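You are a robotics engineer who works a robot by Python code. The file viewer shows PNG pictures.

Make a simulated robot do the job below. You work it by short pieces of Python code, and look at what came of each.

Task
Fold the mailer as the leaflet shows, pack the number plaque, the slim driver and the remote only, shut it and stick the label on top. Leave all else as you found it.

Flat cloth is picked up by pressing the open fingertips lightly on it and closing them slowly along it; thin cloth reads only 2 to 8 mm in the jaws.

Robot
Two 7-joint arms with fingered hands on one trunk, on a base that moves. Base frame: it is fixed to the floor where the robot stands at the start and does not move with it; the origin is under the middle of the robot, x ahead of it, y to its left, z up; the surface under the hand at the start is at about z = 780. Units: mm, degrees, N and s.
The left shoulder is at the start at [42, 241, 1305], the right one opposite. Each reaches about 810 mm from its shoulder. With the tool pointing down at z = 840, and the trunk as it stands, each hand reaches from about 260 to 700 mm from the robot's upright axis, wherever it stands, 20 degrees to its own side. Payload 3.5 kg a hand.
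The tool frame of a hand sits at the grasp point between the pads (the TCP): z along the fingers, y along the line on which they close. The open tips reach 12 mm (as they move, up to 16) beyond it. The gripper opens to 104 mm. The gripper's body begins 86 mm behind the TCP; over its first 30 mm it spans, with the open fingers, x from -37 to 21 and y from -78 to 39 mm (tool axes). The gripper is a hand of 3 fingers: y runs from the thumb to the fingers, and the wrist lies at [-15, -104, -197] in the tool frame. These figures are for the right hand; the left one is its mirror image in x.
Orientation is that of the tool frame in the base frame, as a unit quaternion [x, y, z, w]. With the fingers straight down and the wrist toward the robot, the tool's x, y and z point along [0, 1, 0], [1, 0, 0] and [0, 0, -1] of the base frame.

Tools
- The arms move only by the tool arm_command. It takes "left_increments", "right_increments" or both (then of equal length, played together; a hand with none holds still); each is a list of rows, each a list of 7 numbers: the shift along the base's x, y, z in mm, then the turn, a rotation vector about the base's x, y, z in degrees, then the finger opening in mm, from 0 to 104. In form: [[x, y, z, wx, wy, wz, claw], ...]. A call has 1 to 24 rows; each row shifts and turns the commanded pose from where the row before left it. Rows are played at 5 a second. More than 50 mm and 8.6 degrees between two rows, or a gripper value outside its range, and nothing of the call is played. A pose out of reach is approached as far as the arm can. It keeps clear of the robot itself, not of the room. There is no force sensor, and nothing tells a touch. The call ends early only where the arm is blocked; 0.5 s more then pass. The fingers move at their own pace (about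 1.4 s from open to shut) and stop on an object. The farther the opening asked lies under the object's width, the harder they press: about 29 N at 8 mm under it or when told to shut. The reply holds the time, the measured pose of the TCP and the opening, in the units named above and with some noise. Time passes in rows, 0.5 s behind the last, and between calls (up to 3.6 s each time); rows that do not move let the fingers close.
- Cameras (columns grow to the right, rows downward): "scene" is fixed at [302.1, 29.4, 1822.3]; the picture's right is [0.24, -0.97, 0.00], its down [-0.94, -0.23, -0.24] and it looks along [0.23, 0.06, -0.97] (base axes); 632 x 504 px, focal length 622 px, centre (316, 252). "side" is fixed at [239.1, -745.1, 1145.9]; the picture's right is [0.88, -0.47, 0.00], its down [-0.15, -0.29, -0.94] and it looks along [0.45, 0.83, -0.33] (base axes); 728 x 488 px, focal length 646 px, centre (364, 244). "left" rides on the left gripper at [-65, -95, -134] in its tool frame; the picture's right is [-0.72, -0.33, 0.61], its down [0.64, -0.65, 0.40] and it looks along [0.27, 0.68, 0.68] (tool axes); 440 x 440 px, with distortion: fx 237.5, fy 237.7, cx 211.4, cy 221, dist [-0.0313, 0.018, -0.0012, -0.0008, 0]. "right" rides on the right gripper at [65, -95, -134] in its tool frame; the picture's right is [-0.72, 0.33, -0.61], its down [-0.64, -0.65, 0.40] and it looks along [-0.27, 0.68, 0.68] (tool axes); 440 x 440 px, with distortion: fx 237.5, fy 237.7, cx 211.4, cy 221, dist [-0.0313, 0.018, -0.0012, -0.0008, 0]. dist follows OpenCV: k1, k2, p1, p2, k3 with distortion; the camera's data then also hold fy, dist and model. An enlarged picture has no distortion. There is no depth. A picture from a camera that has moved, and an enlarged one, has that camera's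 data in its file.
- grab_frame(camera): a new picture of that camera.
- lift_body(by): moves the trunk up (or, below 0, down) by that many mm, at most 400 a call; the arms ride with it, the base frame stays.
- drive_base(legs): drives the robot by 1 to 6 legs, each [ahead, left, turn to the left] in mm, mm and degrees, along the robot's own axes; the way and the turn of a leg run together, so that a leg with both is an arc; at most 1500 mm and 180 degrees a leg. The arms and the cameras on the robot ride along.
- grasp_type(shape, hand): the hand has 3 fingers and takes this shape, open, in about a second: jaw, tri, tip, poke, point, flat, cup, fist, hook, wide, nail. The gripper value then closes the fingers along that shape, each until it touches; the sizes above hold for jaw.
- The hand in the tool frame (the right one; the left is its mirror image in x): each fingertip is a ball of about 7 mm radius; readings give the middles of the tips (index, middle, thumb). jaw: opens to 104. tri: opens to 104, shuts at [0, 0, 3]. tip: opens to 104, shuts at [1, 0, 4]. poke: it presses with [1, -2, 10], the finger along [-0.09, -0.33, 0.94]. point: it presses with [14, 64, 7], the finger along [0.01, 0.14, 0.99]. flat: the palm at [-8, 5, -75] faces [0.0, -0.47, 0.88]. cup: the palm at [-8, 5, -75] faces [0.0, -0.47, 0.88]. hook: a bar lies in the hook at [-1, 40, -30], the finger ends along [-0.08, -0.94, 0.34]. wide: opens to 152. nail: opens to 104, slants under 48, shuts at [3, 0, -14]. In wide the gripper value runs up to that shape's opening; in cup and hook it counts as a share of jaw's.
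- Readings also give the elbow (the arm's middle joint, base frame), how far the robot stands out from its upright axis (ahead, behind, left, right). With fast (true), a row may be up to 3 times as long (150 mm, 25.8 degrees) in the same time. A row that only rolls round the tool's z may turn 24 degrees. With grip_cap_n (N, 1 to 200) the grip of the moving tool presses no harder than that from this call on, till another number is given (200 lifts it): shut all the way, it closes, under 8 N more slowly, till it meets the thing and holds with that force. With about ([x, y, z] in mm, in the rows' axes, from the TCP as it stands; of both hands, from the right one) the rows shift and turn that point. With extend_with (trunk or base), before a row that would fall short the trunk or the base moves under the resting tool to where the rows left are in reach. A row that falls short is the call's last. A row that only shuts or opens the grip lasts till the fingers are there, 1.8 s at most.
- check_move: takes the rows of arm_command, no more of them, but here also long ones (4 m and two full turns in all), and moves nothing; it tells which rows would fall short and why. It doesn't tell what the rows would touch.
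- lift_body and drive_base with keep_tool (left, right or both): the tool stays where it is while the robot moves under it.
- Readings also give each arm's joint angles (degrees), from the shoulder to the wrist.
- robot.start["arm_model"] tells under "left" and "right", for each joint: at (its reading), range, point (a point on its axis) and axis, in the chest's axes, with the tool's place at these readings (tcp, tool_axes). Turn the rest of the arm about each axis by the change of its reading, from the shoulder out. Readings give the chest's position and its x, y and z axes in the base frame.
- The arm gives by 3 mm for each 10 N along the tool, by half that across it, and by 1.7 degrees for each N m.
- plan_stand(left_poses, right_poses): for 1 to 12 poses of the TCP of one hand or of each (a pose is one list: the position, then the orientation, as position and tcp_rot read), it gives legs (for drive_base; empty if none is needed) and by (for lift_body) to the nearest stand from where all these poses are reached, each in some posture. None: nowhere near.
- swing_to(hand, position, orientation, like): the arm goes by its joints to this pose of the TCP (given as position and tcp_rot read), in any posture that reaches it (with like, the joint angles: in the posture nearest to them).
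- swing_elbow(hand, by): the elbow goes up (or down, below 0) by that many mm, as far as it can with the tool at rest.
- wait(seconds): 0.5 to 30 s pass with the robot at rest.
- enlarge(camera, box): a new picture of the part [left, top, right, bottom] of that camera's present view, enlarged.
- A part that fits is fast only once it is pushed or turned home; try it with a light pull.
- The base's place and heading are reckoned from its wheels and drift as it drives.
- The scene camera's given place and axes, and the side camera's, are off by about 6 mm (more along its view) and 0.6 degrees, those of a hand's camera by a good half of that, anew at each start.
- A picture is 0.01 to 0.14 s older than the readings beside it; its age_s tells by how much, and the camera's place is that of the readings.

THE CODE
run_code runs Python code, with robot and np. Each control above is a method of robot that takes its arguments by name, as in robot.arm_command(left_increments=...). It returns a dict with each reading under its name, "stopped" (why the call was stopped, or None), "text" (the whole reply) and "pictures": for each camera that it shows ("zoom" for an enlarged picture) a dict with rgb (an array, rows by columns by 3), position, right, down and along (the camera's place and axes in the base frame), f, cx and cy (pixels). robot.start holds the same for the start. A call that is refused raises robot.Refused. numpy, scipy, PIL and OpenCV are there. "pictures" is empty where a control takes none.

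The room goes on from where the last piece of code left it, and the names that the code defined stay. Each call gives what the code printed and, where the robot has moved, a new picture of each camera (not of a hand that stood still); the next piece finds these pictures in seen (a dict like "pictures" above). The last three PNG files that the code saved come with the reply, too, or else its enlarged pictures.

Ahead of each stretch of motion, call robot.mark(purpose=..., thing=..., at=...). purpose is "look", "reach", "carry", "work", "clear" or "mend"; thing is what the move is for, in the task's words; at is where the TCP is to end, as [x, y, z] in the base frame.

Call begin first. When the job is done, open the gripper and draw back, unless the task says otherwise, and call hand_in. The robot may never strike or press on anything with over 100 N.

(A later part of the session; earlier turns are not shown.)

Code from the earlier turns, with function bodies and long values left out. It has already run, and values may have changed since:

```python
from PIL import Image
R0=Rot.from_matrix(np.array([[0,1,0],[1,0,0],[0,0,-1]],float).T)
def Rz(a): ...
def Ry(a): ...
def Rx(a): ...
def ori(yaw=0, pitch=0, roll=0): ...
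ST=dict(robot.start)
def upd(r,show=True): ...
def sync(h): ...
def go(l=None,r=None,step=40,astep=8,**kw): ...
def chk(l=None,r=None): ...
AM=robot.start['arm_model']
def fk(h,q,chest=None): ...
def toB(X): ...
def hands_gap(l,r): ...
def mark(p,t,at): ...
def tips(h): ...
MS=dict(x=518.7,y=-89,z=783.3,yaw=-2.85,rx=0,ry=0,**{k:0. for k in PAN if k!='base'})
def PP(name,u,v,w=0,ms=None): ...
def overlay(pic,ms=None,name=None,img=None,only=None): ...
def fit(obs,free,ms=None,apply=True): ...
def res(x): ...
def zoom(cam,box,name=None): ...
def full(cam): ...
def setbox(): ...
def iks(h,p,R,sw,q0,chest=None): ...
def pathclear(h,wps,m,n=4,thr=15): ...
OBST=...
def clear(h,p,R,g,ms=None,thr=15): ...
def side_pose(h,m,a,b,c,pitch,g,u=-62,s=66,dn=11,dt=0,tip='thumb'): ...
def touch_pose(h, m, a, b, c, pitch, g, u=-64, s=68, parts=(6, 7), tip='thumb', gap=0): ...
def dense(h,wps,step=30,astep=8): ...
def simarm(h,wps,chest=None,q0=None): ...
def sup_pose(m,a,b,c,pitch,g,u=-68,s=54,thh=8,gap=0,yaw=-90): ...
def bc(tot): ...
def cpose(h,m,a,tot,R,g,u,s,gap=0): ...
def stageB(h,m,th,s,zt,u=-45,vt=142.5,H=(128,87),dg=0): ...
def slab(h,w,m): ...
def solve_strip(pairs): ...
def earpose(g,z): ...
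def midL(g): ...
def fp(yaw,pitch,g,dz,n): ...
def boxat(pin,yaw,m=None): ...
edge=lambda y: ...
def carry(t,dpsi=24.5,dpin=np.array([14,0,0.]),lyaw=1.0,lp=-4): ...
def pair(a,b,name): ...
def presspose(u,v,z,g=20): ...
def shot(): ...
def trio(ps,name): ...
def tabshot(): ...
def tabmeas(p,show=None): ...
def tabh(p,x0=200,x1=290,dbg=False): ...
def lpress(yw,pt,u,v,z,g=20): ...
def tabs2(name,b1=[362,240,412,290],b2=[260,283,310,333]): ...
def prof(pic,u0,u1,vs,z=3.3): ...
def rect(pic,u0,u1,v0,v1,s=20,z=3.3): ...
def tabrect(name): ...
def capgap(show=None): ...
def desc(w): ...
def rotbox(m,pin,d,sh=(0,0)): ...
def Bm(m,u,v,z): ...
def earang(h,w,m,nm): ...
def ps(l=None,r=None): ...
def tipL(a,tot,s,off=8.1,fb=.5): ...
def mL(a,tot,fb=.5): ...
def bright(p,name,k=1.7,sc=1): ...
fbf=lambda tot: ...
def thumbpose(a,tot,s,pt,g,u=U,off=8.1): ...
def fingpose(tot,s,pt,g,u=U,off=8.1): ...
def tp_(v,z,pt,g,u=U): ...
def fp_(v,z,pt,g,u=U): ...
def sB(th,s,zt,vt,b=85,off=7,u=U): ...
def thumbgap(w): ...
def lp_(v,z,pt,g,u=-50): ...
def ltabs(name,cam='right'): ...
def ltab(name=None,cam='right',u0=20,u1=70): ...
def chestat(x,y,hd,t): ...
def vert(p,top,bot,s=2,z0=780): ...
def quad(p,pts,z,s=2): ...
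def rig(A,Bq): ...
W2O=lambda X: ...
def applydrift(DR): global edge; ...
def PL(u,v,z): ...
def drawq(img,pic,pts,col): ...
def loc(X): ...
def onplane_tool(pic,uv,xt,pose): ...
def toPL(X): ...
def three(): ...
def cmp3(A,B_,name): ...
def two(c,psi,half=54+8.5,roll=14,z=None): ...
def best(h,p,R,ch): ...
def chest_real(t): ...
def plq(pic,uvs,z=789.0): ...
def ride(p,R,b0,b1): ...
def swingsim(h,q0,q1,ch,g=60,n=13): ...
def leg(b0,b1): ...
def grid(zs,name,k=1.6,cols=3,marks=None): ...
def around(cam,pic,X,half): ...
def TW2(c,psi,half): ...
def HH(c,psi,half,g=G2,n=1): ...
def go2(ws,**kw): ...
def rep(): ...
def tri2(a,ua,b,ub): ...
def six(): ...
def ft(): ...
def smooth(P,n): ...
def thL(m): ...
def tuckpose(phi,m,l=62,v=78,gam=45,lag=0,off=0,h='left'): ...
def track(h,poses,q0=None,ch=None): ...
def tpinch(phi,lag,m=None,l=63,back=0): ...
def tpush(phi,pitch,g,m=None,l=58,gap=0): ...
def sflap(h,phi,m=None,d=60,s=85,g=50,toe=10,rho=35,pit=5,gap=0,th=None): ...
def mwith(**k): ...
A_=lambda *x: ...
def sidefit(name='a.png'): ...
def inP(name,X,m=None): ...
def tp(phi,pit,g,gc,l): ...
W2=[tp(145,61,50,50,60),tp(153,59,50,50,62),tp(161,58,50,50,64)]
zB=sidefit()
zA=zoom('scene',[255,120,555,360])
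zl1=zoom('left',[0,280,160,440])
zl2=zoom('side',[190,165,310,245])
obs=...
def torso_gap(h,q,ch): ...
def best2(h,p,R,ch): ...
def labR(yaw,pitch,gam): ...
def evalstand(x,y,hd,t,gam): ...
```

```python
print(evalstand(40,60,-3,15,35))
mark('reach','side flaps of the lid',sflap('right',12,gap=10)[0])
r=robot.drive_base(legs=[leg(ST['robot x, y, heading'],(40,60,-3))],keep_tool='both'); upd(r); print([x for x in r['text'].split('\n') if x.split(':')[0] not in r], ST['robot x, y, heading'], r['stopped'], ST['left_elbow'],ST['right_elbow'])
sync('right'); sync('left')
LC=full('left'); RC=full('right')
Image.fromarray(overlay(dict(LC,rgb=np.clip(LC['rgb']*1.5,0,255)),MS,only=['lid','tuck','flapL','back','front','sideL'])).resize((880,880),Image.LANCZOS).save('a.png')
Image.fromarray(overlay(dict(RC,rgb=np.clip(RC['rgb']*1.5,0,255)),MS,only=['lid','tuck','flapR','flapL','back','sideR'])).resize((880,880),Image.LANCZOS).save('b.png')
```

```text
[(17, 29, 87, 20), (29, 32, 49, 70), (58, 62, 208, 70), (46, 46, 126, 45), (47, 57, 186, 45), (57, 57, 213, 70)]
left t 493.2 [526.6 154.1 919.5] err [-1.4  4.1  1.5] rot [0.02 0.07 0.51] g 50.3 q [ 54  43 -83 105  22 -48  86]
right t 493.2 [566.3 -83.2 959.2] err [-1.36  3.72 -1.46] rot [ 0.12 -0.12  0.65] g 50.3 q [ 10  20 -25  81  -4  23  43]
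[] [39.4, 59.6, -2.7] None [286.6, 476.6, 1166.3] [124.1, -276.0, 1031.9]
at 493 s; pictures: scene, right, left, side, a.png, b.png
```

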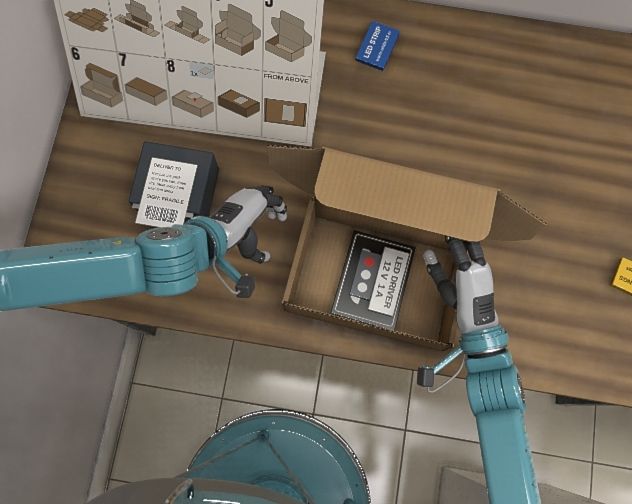

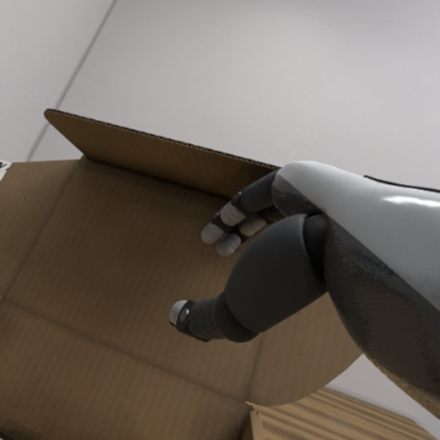

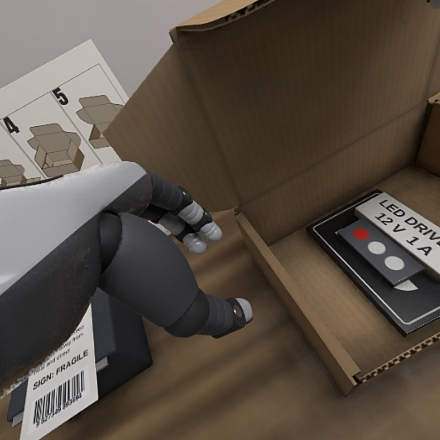

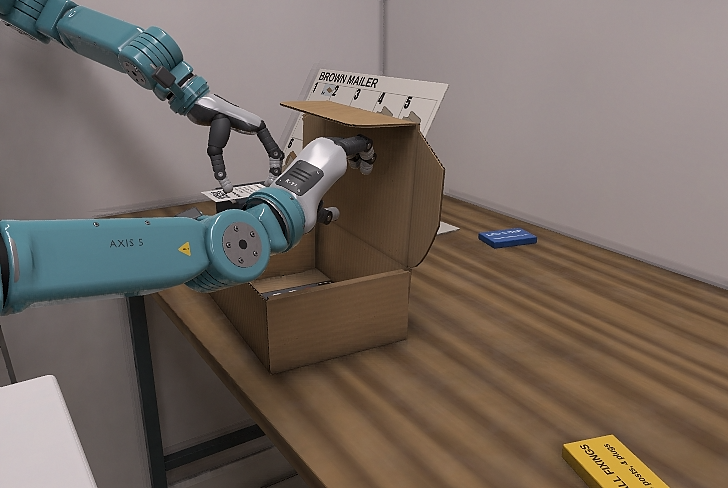

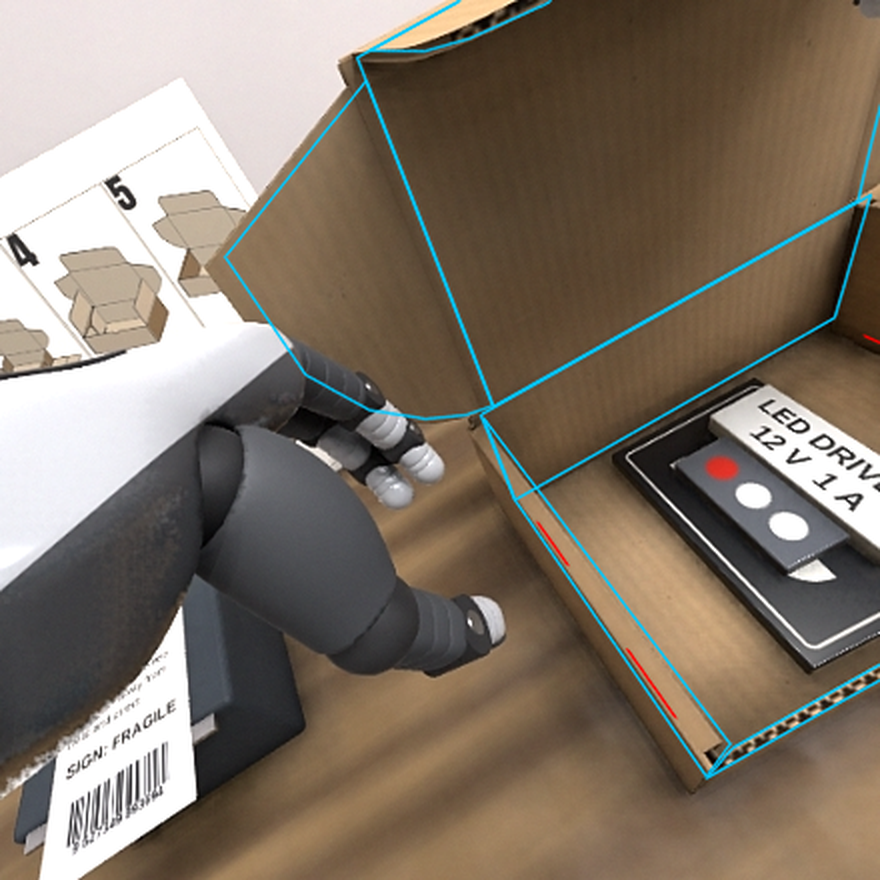

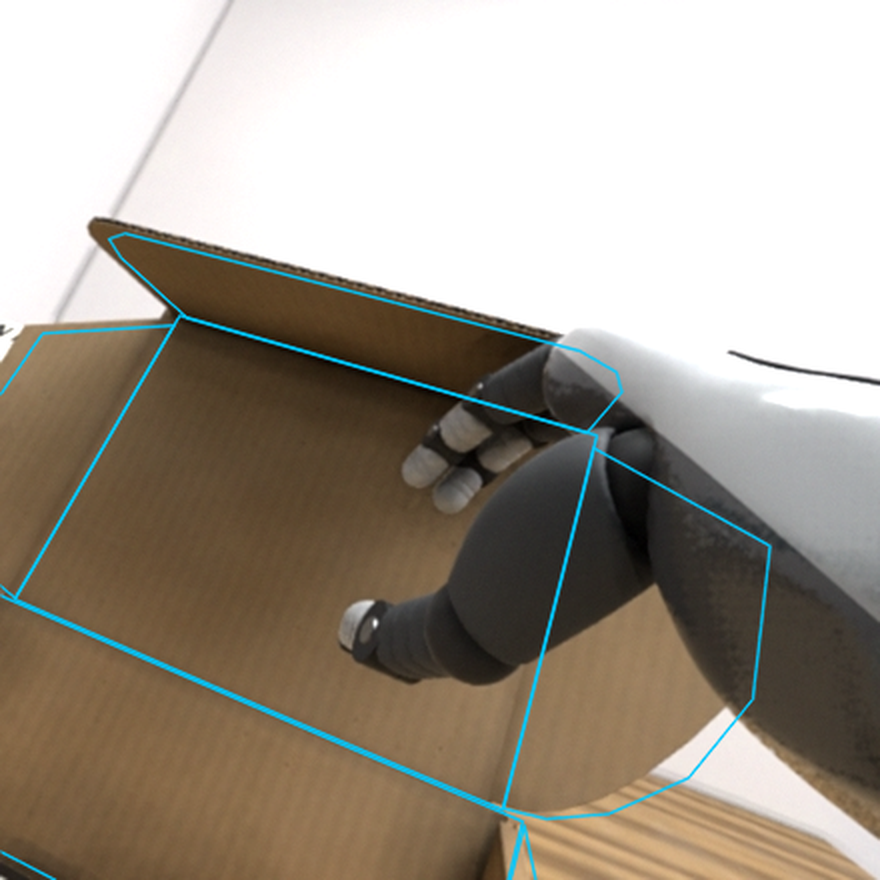

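```python
th_=0.4; t_=A_(545.8,35.2,0)-Rz(th_).apply([547,32,0]); applydrift((th_,t_))
zA=zoom('scene',[255,120,555,360]); zB=zoom('side',[220,20,520,290]); LC=full('left'); RC=full('right')
obs=[(zA,(284/2,114/2),('lid',344,122.5,-1.5)),(zA,(1035/2,297/2),('lid',344,-122.5,-1.5)),(zA,(1226/2,440/2),('flapR',309,-200.7,-1.5)),(zA,(55/2,108/2),('flapL',309,200.7,-1.5)),
     (zA,(115/2,769/2),('sideL',-87.4,216.7,-3)),(zA,(833/2,953/2),('sideR',-87.4,-216.7,-3)),(zA,(257/2,405/2),('base',88,125.5)),
     (zB,(905/2,376/2),('lid',344,-122.5,-1.5)),(zB,(994/2,541/2),('flapR',309,-200.7,-1.5)),(zB,(680/2,385/2),('tuck',420,-104,-1.5)),(zB,(868/2,901/2),('lid',175.5,-122.5,-1.5)),
     (LC,(207/2,263/2),('flapL',309,200.7)),(LC,(695/2,790/2),('sideL',-87.4,216.7,-3)),(LC,(480/2,408/2),('lid',175.5,122.5)),(RC,(498/2,803/2),('lid',175.5,-122.5))]
fit(obs,['x','y','yaw','lid','tuck','flapL','flapR']); setbox(); print(thL(MS))
FS=[(0,62,82,8,35),(15,60,84,9,35),(30,57,88,11,35),(45,53,93,13,35),(60,48,99,15,35),(75,42,105,17,35),(88,36,110,19,35),(100,32,113,20,35)]
for h,nm in(('left','flapL'),('right','flapR')):
    for ph,d,s,toe,rho in FS:
        p,R=sflap(h,ph,d=d,s=s,toe=toe,rho=rho); print(h,ph,np.round(p),clear(h,p,R,50,mwith(**{nm:ph}),thr=14))
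for th in (20,40,55,68):
    m=mwith(flapL=100,flapR=100,lid=th+90-MS['back'])
    p,R=sflap('left',100,d=32,s=113,toe=20,th=th); print(th,np.round(p),clear('left',p,R,50,m,thr=20),'tuck tip',np.round(toB(PP('tuck',423.3,0,-3,m)),1))
```

```text
{'x': 523.0, 'y': -18.9, 'yaw': -0.6, 'lid': -3.4, 'tuck': 96.3, 'flapL': 0.5, 'flapR': 12.5} res mm [ 1.77  2.55  1.83  0.65  1.07  2.83  1.26  2.3   0.85  5.83  5.21  2.99
 12.09  4.2   4.56]
-5.80870137285288
left 0 [604. 175. 948.] flapL/i3-_1 flapL/m3-2 flapL/i2-5 flapL/i1-8 flapL/m2-9
left 15 [588. 174. 952.] flapL/i3-_1 flapL/m3-6 flapL/i2-7 flapL/i1-12 flapL/m2-14
left 30 [575. 169. 957.] flapL/i3-_1 flapL/i2-9 flapL/m3-9
left 45 [566. 160. 963.] flapL/i3-_1 flapL/i2-9 flapL/m3-12
left 60 [560. 149. 970.] flapL/i3-_1 flapL/i2-9 flapL/m3-13
left 75 [560. 138. 976.] flapL/i3-_1 flapL/i2-7 flapL/m3-14
left 88 [563. 130. 980.] flapL/i3-_0 flapL/i2-6 flapL/m3-13
left 100 [566. 123. 983.] flapL/i3-_0 flapL/i2-4 flapL/m3-12
right 0 [ 600. -214.  948.] flapR/i3-_1 flapR/m3-2 flapR/i2-5 flapR/i1-8 flapR/m2-9
right 15 [ 585. -213.  952.] flapR/i3-_1 flapR/m3-6 flapR/i2-7 flapR/i1-12 flapR/m2-14
right 30 [ 571. -208.  957.] flapR/i3-_1 flapR/i2-9 flapR/m3-9
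right 45 [ 562. -199.  963.] flapR/i3-_1 flapR/i2-9 flapR/m3-12
right 60 [ 557. -188.  970.] flapR/i3-_1 flapR/i2-9 flapR/m3-13
right 75 [ 557. -177.  976.] flapR/i3-_1 flapR/i2-7 flapR/m3-14
right 88 [ 560. -169.  980.] flapR/i3-_0 flapR/i2-6 flapR/m3-13
right 100 [ 563. -162.  983.] flapR/i3-_0 flapR/i2-4 flapR/m3-12
20 [518. 124. 962.] flapL/i3-_0 flapL/i2-3 flapL/m3-12 flapL/i1-13 lid/i2+13 lid/i3+15 flapL/m2-15 tuck tip [-38.5  -0.  216.6]
40 [490. 124. 933.] flapL/i3-_0 flapL/i2-2 lid/i2+10 flapL/i1-13 lid/i3+13 flapL/m3-13 lid/i1-15 tuck tip [-73.9  -0.  164.5]
55 [476. 124. 905.] flapL/i3-_0 flapL/i2-2 lid/i2+9 lid/i3+12 flapL/m3-13 flapL/i1-14 lid/i1-15 tuck tip [-87.5  -0.  119.1]
68 [471. 124. 879.] sideL/m3-_1 flapL/i3-_0 stripL/i3-0 stripL/m3-1 flapL/i2-2 innerL/i3+4 sideL/i3+5 tuck tip [-89.4   0.   78. ]
at 493 s; pictures: 1293_zoom.png, 1294_zoom.png
```

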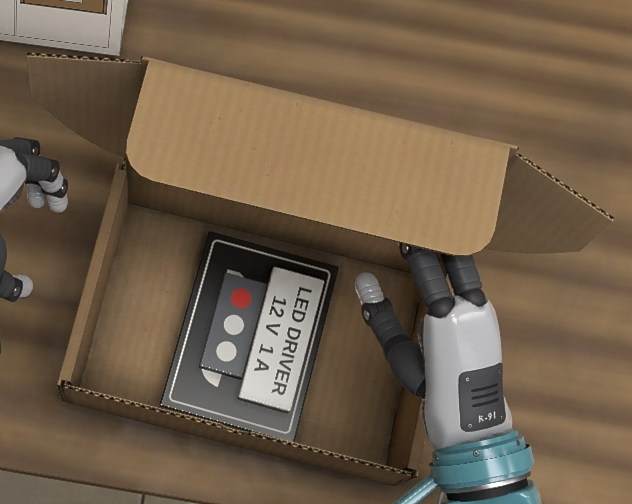

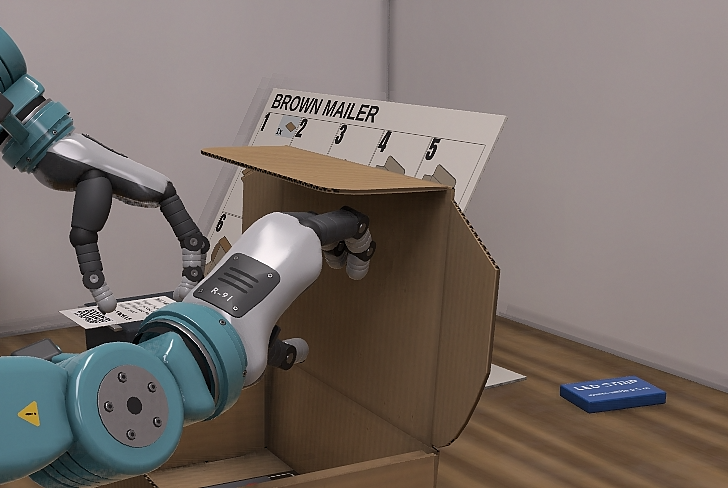

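```python
fL,fR=MS['flapL'],MS['flapR']
preL=sflap('left',fL,d=102,s=82,gap=9,toe=8); preR=sflap('right',fR,d=102,s=82,gap=9,toe=8)
inL=sflap('left',fL,d=63,s=82,gap=5,toe=8); inR=sflap('right',fR,d=63,s=82,gap=5,toe=8)
wl=[(A_(535,185,930),ori(-6,3,-26),50,3),(A_(560,222,945),preL[1],50,3),(preL[0]+[0,4,0],preL[1],50,2),(*inL,50,2)]
wr=[(A_(535,-160,955),Rz(2)*Ry(-36)*Rx(35)*R0,50,3),(A_(540,-255,950),Rz(6)*Ry(-14)*Rx(35)*R0,50,3),(preR[0]+[0,-4,0],preR[1],50,2),(*inR,50,2)]
print('L'); pathclear('left',wl,MS,thr=12); print('R'); pathclear('right',wr,MS,thr=12)
def FP(h,i):
    ph,d,s,toe,rho=FS[i]; return sflap(h,max(ph,MS['flapL' if h=='left' else 'flapR']),d=d,s=s,toe=toe,rho=rho)
for h,w in(('left',wl),('right',wr)):
    for o in track(h,[x[:2] for x in w]+[FP(h,i) for i in (2,4,7)]+[sflap(h,100,d=32,s=113,toe=20,th=t) for t in (30,58)]): print(h,o)
```

```text
L
   [ 85. 217. 167.] flapL/i3-7
   [ 84. 206. 167.] flapL/i3-5 flapL/m3-11 flapL/i2-11
   [ 83. 195. 167.] flapL/i3-4 flapL/m3-7 flapL/i2-10
R
   [ 36. -83. 178.] tuck/i1+12
   [  68. -218.  169.] flapR/i3-8
   [  69. -208.  169.] flapR/i3-5
   [  70. -197.  169.] flapR/i3-4 flapR/m3-10 flapR/i2-12
left ([55, 50, -83, 103, 29, -34, 82], np.float64(0.0), 14, 41)
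left ([63, 55, -92, 94, 49, -13, 70], np.float64(0.1), 21, 50)
left ([81, 45, -116, 81, 73, -2, 60], np.float64(0.3), 16, 31)
left ([69, 43, -96, 83, 56, -14, 67], np.float64(0.2), 21, 51)
left ([67, 48, -93, 92, 51, -17, 69], np.float64(0.1), 9, 52)
left ([69, 47, -95, 95, 54, -17, 67], np.float64(0.1), 3, 49)
left ([78, 42, -105, 91, 69, -14, 56], np.float64(0.1), 15, 42)
left ([61, 48, -91, 103, 42, -20, 71], np.float64(0.1), 16, 41)
left ([49, 47, -86, 101, 30, -18, 75], np.float64(0.0), 6, 43)
right ([13, 47, -38, 95, 7, 5, 65], np.float64(0.1), 7, 49)
right ([66, 64, -100, 82, 8, 16, 103], np.float64(0.3), 19, 47)
right ([83, 51, -121, 67, 4, 22, 125], np.float64(0.0), 12, 26)
right ([84, 48, -121, 72, 4, 15, 126], np.float64(0.0), 7, 26)
right ([86, 51, -123, 78, 3, 15, 126], np.float64(0.0), 6, 24)
right ([90, 51, -126, 82, 1, 15, 127], np.float64(0.0), 5, 21)
right ([93, 47, -128, 81, 0, 18, 128], np.float64(0.0), 4, 19)
right ([85, 56, -123, 93, -1, 10, 121], np.float64(0.1), 7, 24)
right ([70, 57, -112, 91, -1, 9, 113], np.float64(0.0), 8, 35)
at 493 s; pictures: none, as the robot has not moved
```

```python
wr[0]=(A_(532,-160,948),wr[0][1],50,3)
full_l=[w[:3] for w in wl]+[(*FP('left',i),50) for i in (2,4,7)]+[(*sflap('left',100,d=32,s=113,toe=20,th=t),50) for t in (30,58)]
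full_r=[w[:3] for w in wr]+[(*FP('right',i),50) for i in (2,4,7)]+[(*sflap('right',100,d=32,s=113,toe=20,th=t),50) for t in (30,58)]
x=chk(l=full_l,r=full_r)
if x['text'].startswith('every'):
    mark('reach','side flaps of the lid',inR[0])
    go(l=wl,r=wr)
    print([inP('flapL',t)-[175,122.5,0] for t in tips('left')]); print([inP('flapR',t)-[175,-122.5,0] for t in tips('right')]); print(ST['left_elbow'],ST['right_elbow'])
    zA=zoom('scene',[225,100,585,388]); Image.fromarray(overlay(zA,MS,only=['lid','tuck','flapR','flapL'])).resize((1264,1008),Image.LANCZOS).save('a.png')
```

```text
every row is in reach
left fingertips at the last pose, as now bent (base frame): [[503.0, 108.0, 902.0], [508.0, 121.0, 892.0], [443.0, 133.0, 894.0]]
right fingertips at the last pose, as now bent (base frame): [[501.0, -144.0, 902.0], [506.0, -157.0, 892.0], [441.0, -168.0, 895.0]]
left t 495.6 [608.3 176.1 947.2] err [ 0.07  0.44 -0.27] rot [ 0.09  0.07 -0.26] g 50.3 q [ 70  44 -97  83  56 -14  67]
right t 495.6 [ 592.7 -215.6  949.7] err [1.75 0.96 0.87] rot [-0.25 -0.05  0.17] g 50.3 q [  83   49 -119   72   -2   15  132]
[array([ 81.1,  63.3, -15.7]), array([ 71.1,  76.1, -18.1]), array([67.8, 75. , 47.4])]
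[array([ 83. , -61.6, -16. ]), array([ 73.3, -74.1, -22.9]), array([ 68.8, -85.6,  42.3])]
[314.9, 475.0, 1216.7] [267.8, -402.2, 1261.8]
at 496 s; pictures: scene, right, left, side, a.png
```

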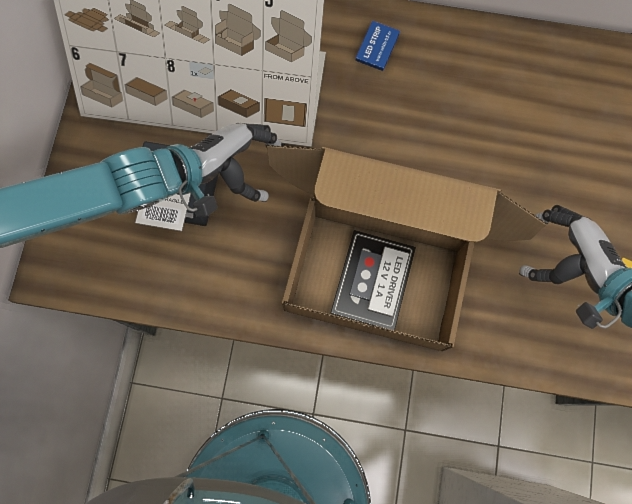

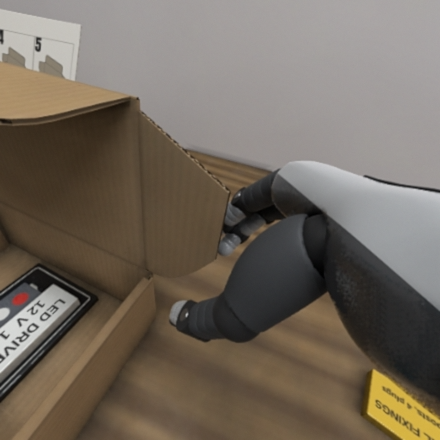

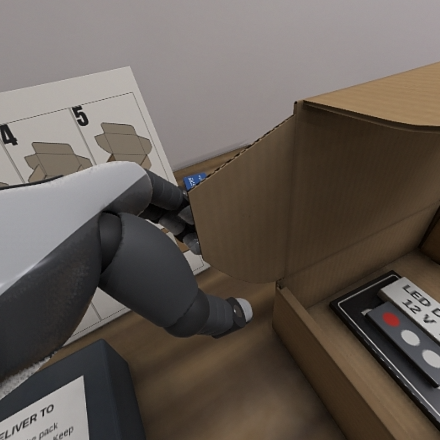

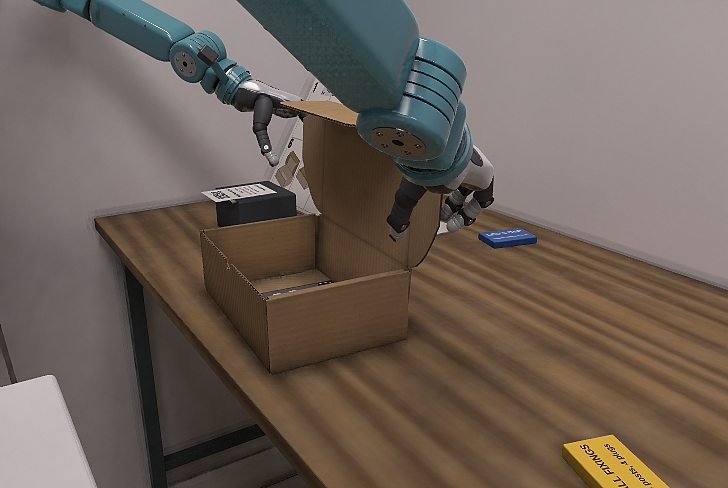

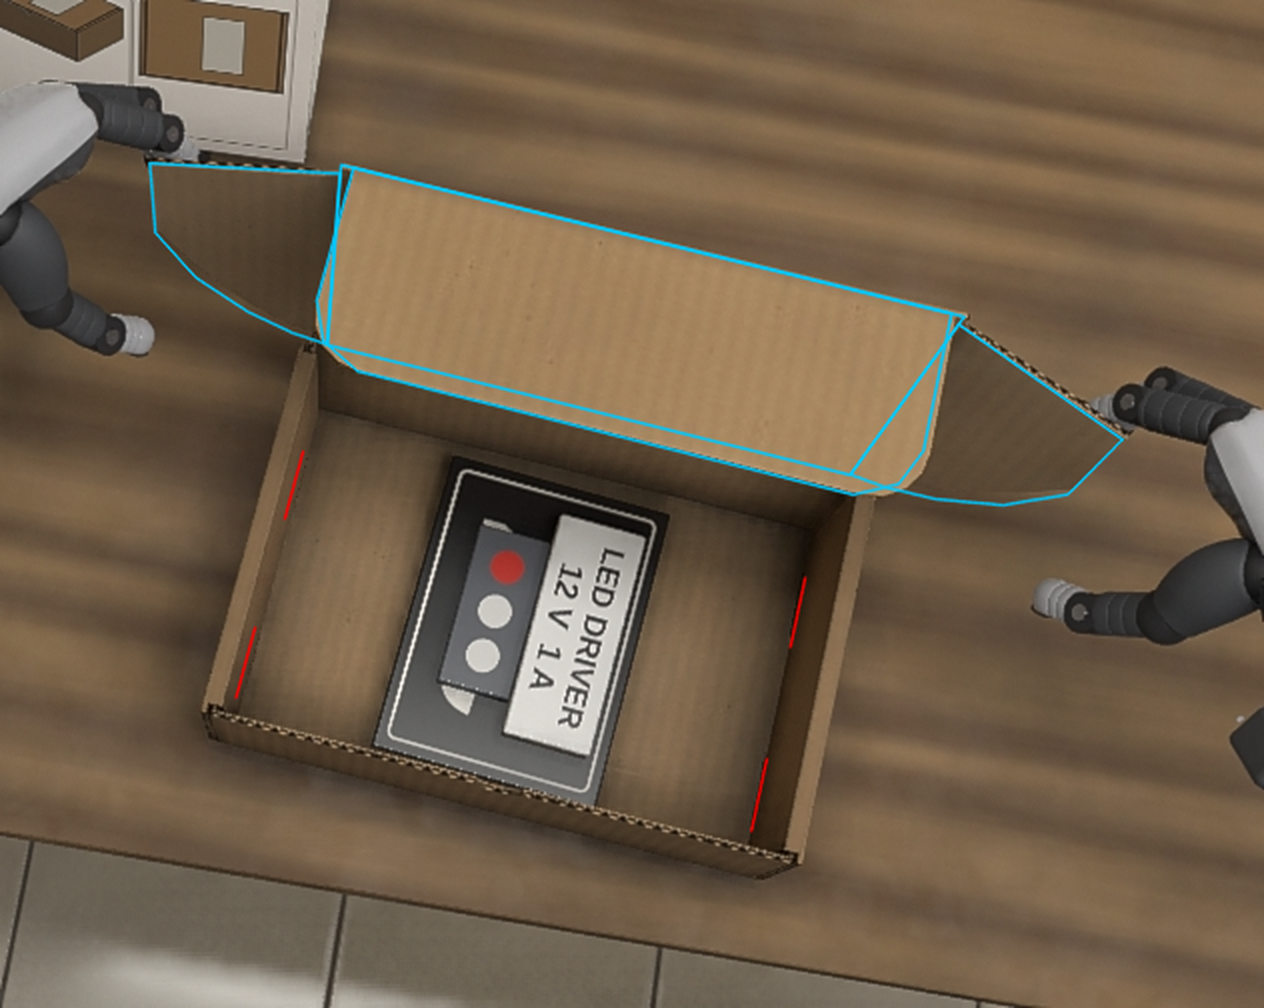

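```python
FS=[(13,60,83,9,-4),(25,58,86,10,-1),(37,55,89,12,0),(50,51,94,14,0),(62,47,99,15,0),(74,43,104,17,0),(85,39,108,19,0),(94,35,111,20,1),(102,33,113,20,3)]
def FP(h,i,gap=-1.5):
    ph,d,s,toe,th=FS[i]; return (*sflap(h,ph,d=d,s=s,toe=toe,th=th,gap=gap),50)
mark('work','side flaps of the lid',FP('right',8)[0])
go(l=[FP('left',i) for i in range(4)],r=[FP('right',i) for i in range(4)])
MS.update(flapL=50,flapR=50,lid=2.4)
def shots():
    global zA,LC,RC
    zA=zoom('scene',[225,100,585,388]); Image.fromarray(overlay(zA,MS,only=['lid','tuck','flapR','flapL','front'])).resize((1264,1008),Image.LANCZOS).save('a.png')
    LC=full('left'); RC=full('right'); I=Image.new('RGB',(1760,880))
    for i,P in enumerate((LC,RC)): I.paste(Image.fromarray(overlay(dict(P,rgb=np.clip(P['rgb']*1.5,0,255)),MS,only=['lid','tuck','flapR','flapL'])).resize((880,880),Image.LANCZOS),(880*i,0))
    I.save('b.png')
shots()
```

```text
left t 496.9 [554.6 156.  961.6] err [1.65 0.43 0.25] rot [ 0.21 -0.15  0.  ] g 50.3 q [ 66  49 -92  97  49 -19  70]
right t 496.9 [ 550.6 -192.1  962.1] err [1.16 1.78 0.75] rot [-0.07 -0.18 -0.33] g 50.7 q [  87   54 -122   84   -4   13  130]
at 497 s; pictures: scene, right, left, side, a.png, b.png
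```

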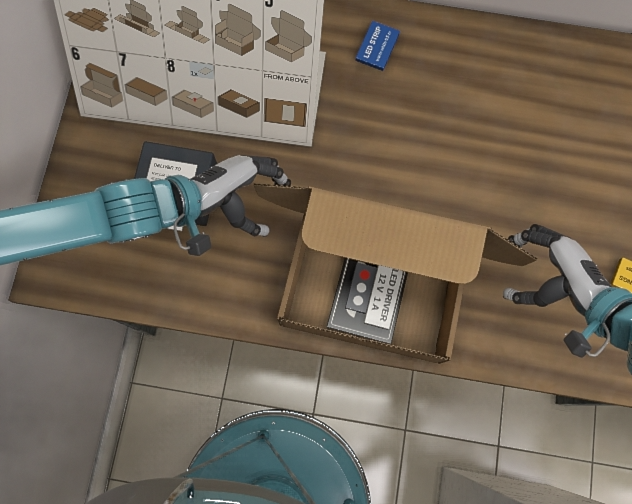

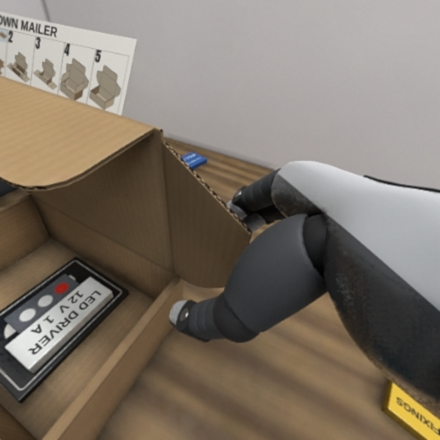

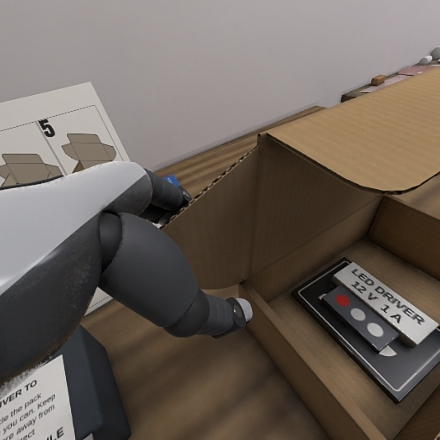

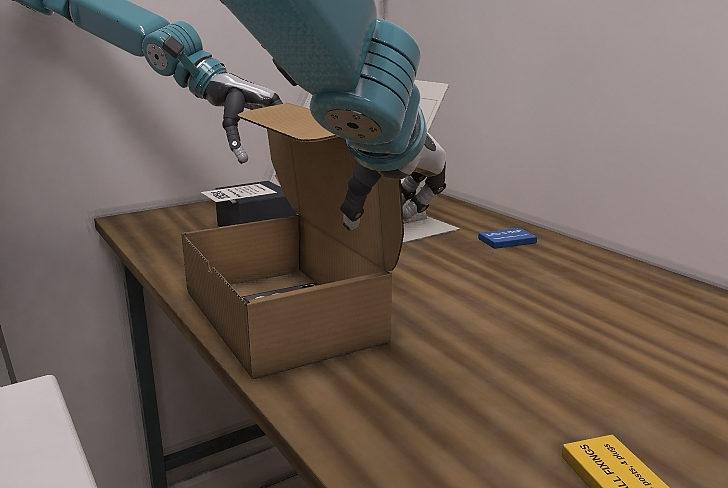

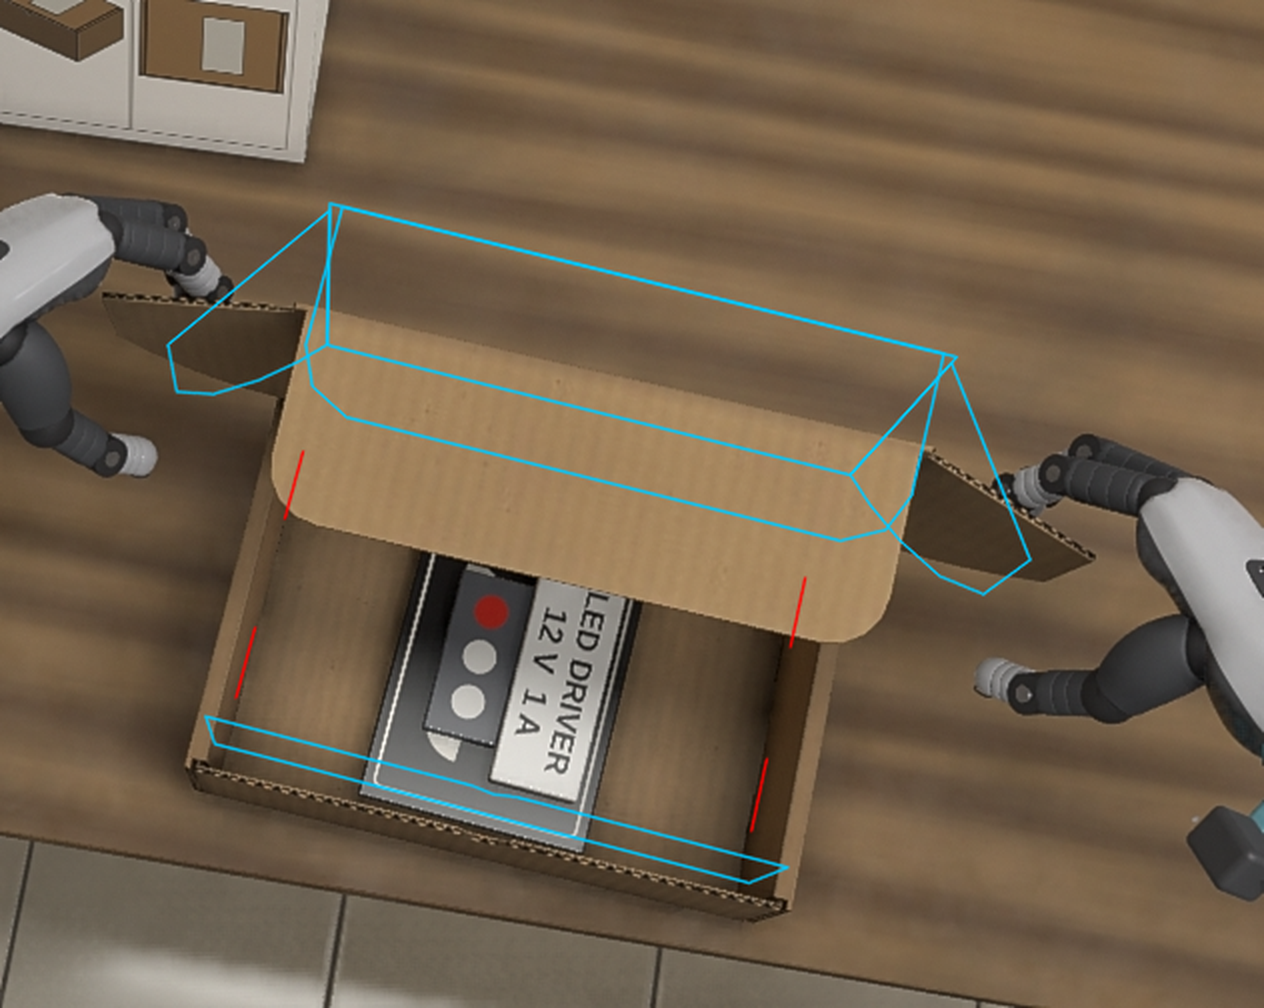

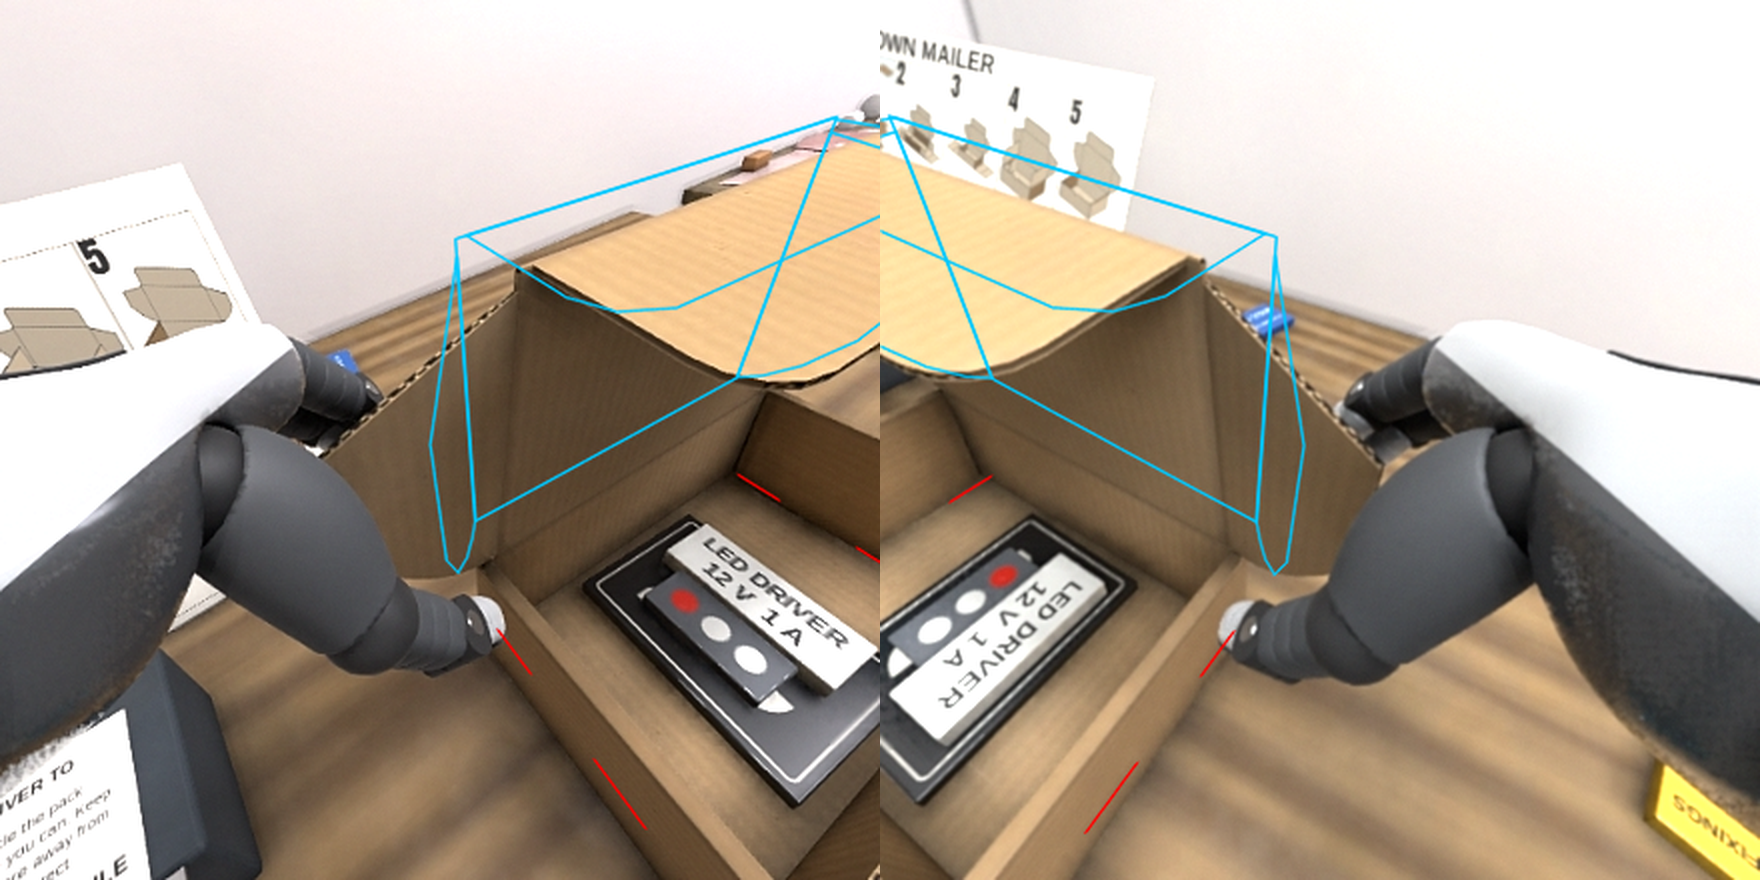

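```python
obs=[(zA,(296/2,304/2),('lid',344,122.5,-1.5)),(zA,(933/2,448/2),('lid',344,-122.5,-1.5)),(zA,(1096/2,559/2),('flapR',309,-200.7,-1.5)),(zA,(103/2,296/2),('flapL',309,200.7,-1.5)),
     (zA,(186/2,766/2),('sideL',-87.4,216.7,-3)),(zA,(790/2,910/2),('sideR',-87.4,-216.7,-3)),(zA,(828/2,641/2),('tuck',423,-96,-1.5)),
     (LC,(516/2,272/2),('lid',344,122.5,-1.5)),(RC,((1202-880)/2,258/2),('lid',344,-122.5,-1.5)),(RC,((1384-880)/2,466/2),('flapR',309,-200.7,-1.5))]
MS.update(flapL=6,flapR=16,lid=9,x=501); fit(obs,['x','y','yaw','lid','flapL','flapR']); setbox(); print(thL(MS))
print([inP('flapL',t)-[175,122.5,0] for t in tips('left')]); print([inP('flapR',t)-[175,-122.5,0] for t in tips('right')])
def spinch(h,phi,th,out,d=58,s=92,rho=38,pit=0,m=None,off=0):
    mm=dict(m or MS); sg=1 if h=='left' else -1; nm='flapL' if h=='left' else 'flapR'; mm[nm]=phi; mm['lid']=th+90-mm['back']
    P=PP(nm,175+s,sg*(122.5+d),-1.5-off,mm)
    R=Rz(mm['yaw'])*Ry(-th)*Rz(sg*out)*Rx(-sg*rho)*Ry(-pit)*R0
    return P-R.apply([0,0,3.5]),R
SP=[(8,12),(20,28),(32,40),(45,47),(57,50),(68,50)]
for ph,out in SP:
    m=mwith(flapL=ph,flapR=ph,lid=2.4); a=spinch('left',ph,0,out); b=spinch('right',ph,0,out)
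    print(ph,np.round(a[0]),clear('left',*a,3,m,thr=14),'| gap',hands_gap((*a,3),(*b,3)))
for h in('left','right'):
    for o in track(h,[spinch(h,ph,0,out) for ph,out in SP]): print(h,o)
```

```text
{'x': 500.8, 'y': -18.5, 'yaw': 0.6, 'lid': 8.8, 'flapL': 4.9, 'flapR': 15.0} res mm [0.67 0.54 1.83 0.98 1.13 0.84 4.69 1.8  3.84 1.02]
6.3163017610378915
[array([93.7, 37.3, -7.8]), array([ 83.3,  49.6, -10.6]), array([93.5, 61.5, 53.1])]
[array([ 96.3, -39.3,  -8. ]), array([ 85.3, -51.1, -13.3]), array([ 94.6, -70.1,  49.6])]
8 [583. 165. 965.] flapL/m3-_2 flapL/t3+_1 flapL/i3-_1 flapL/t2+2 flapL/m2-8 flapL/i2-9 | gap (339, 0, 0)
20 [571. 162. 965.] flapL/m3-_2 flapL/t3+_1 flapL/i3-_0 flapL/t2+3 flapL/m2-7 flapL/i2-8 | gap (281, 12, 12)
32 [560. 156. 965.] flapL/m3-_2 flapL/t3+_1 flapL/i3-_0 flapL/t2+3 flapL/m2-7 flapL/i2-8 | gap (227, 12, 12)
45 [549. 148. 965.] flapL/m3-_1 flapL/t3+_1 flapL/i3-_1 flapL/t2+1 flapL/m2-9 flapL/i2-9 | gap (186, 12, 12)
57 [541. 139. 965.] flapL/i3-_2 flapL/t3+_1 flapL/t2+_1 flapL/m3-_0 flapL/i2-10 flapL/m2-11 flapL/t1+12 | gap (158, 12, 12)
68 [536. 129. 965.] flapL/t2+_4 flapL/i3-_3 flapL/t3+_2 flapL/m3-1 flapL/i2-10 flapL/t1+10 flapL/m2-14 | gap (138, 12, 12)
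left ([50, 45, -71, 100, 24, -41, 99], np.float64(0.1), 9, 44)
left ([43, 40, -66, 107, 7, -61, 116], np.float64(0.0), 7, 37)
left ([40, 34, -65, 110, -1, -76, 125], np.float64(0.0), 8, 34)
left ([38, 29, -65, 110, -6, -85, 129], np.float64(0.1), 9, 30)
left ([38, 26, -66, 110, -8, -90, 131], np.float64(0.0), 5, 25)
left ([38, 25, -67, 110, -9, -91, 131], np.float64(0.2), 1, 24)
right ([90, 51, -126, 87, 5, -6, 141], np.float64(0.0), 5, 21)
right ([86, 54, -121, 100, 6, -30, 147], np.float64(0.0), 8, 25)
right ([83, 52, -118, 107, 7, -48, 153], np.float64(0.0), 9, 19)
right ([81, 50, -117, 111, 8, -60, 158], np.float64(0.3), 11, 14)
right ([80, 48, -116, 113, 8, -66, 160], np.float64(0.0), 6, 12)
right ([80, 47, -116, 114, 8, -68, 161], np.float64(0.2), 2, 11)
at 497 s; pictures: none, as the robot has not moved
```

```python
DP,SPs,RHO=63,95,42
def SPp(h,ph,th,out,**k): return spinch(h,ph,th,out,d=k.pop('d',DP),s=SPs,rho=RHO,**k)
aL=SPp('left',1,-3.5,4); aR=SPp('right',12.5,-3.5,13)
SP=[(18,24),(28,36),(39,44),(50,49),(60,52)]
x=chk(l=[(*aL,30)]+[(*SPp('left',ph,-1,o),30) for ph,o in SP],r=[(*aR,30)]+[(*SPp('right',ph,-1,o),30) for ph,o in SP])
mark('mend','side flaps of the lid',aR[0])
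go(l=[(*aL,50,3),(None,None,26,1)],r=[(*aR,50,3),(None,None,26,1)])
MS.update(lid=-1.1,flapL=1,flapR=12.5); shots()
```

```text
every row is in reach
left fingertips at the last pose, as now bent (base frame): [[563.0, 160.0, 970.0], [552.0, 168.0, 958.0], [519.0, 111.0, 967.0]]
right fingertips at the last pose, as now bent (base frame): [[566.0, -195.0, 971.0], [557.0, -202.0, 959.0], [522.0, -147.0, 968.0]]
left t 499.6 [597.  169.6 967.5] err [ 0.38 -0.77 -0.13] rot [-0.08  0.01  0.02] g 25.1 q [ 62  46 -83  91  48 -25  83]
right t 499.6 [ 589.6 -203.5  969.3] err [1.81 0.72 0.89] rot [-0.17 -0.16 -0.1 ] g 23.1 q [  91   51 -128   86    7   -1  144]
at 500 s; pictures: scene, right, left, side, a.png, b.png
```

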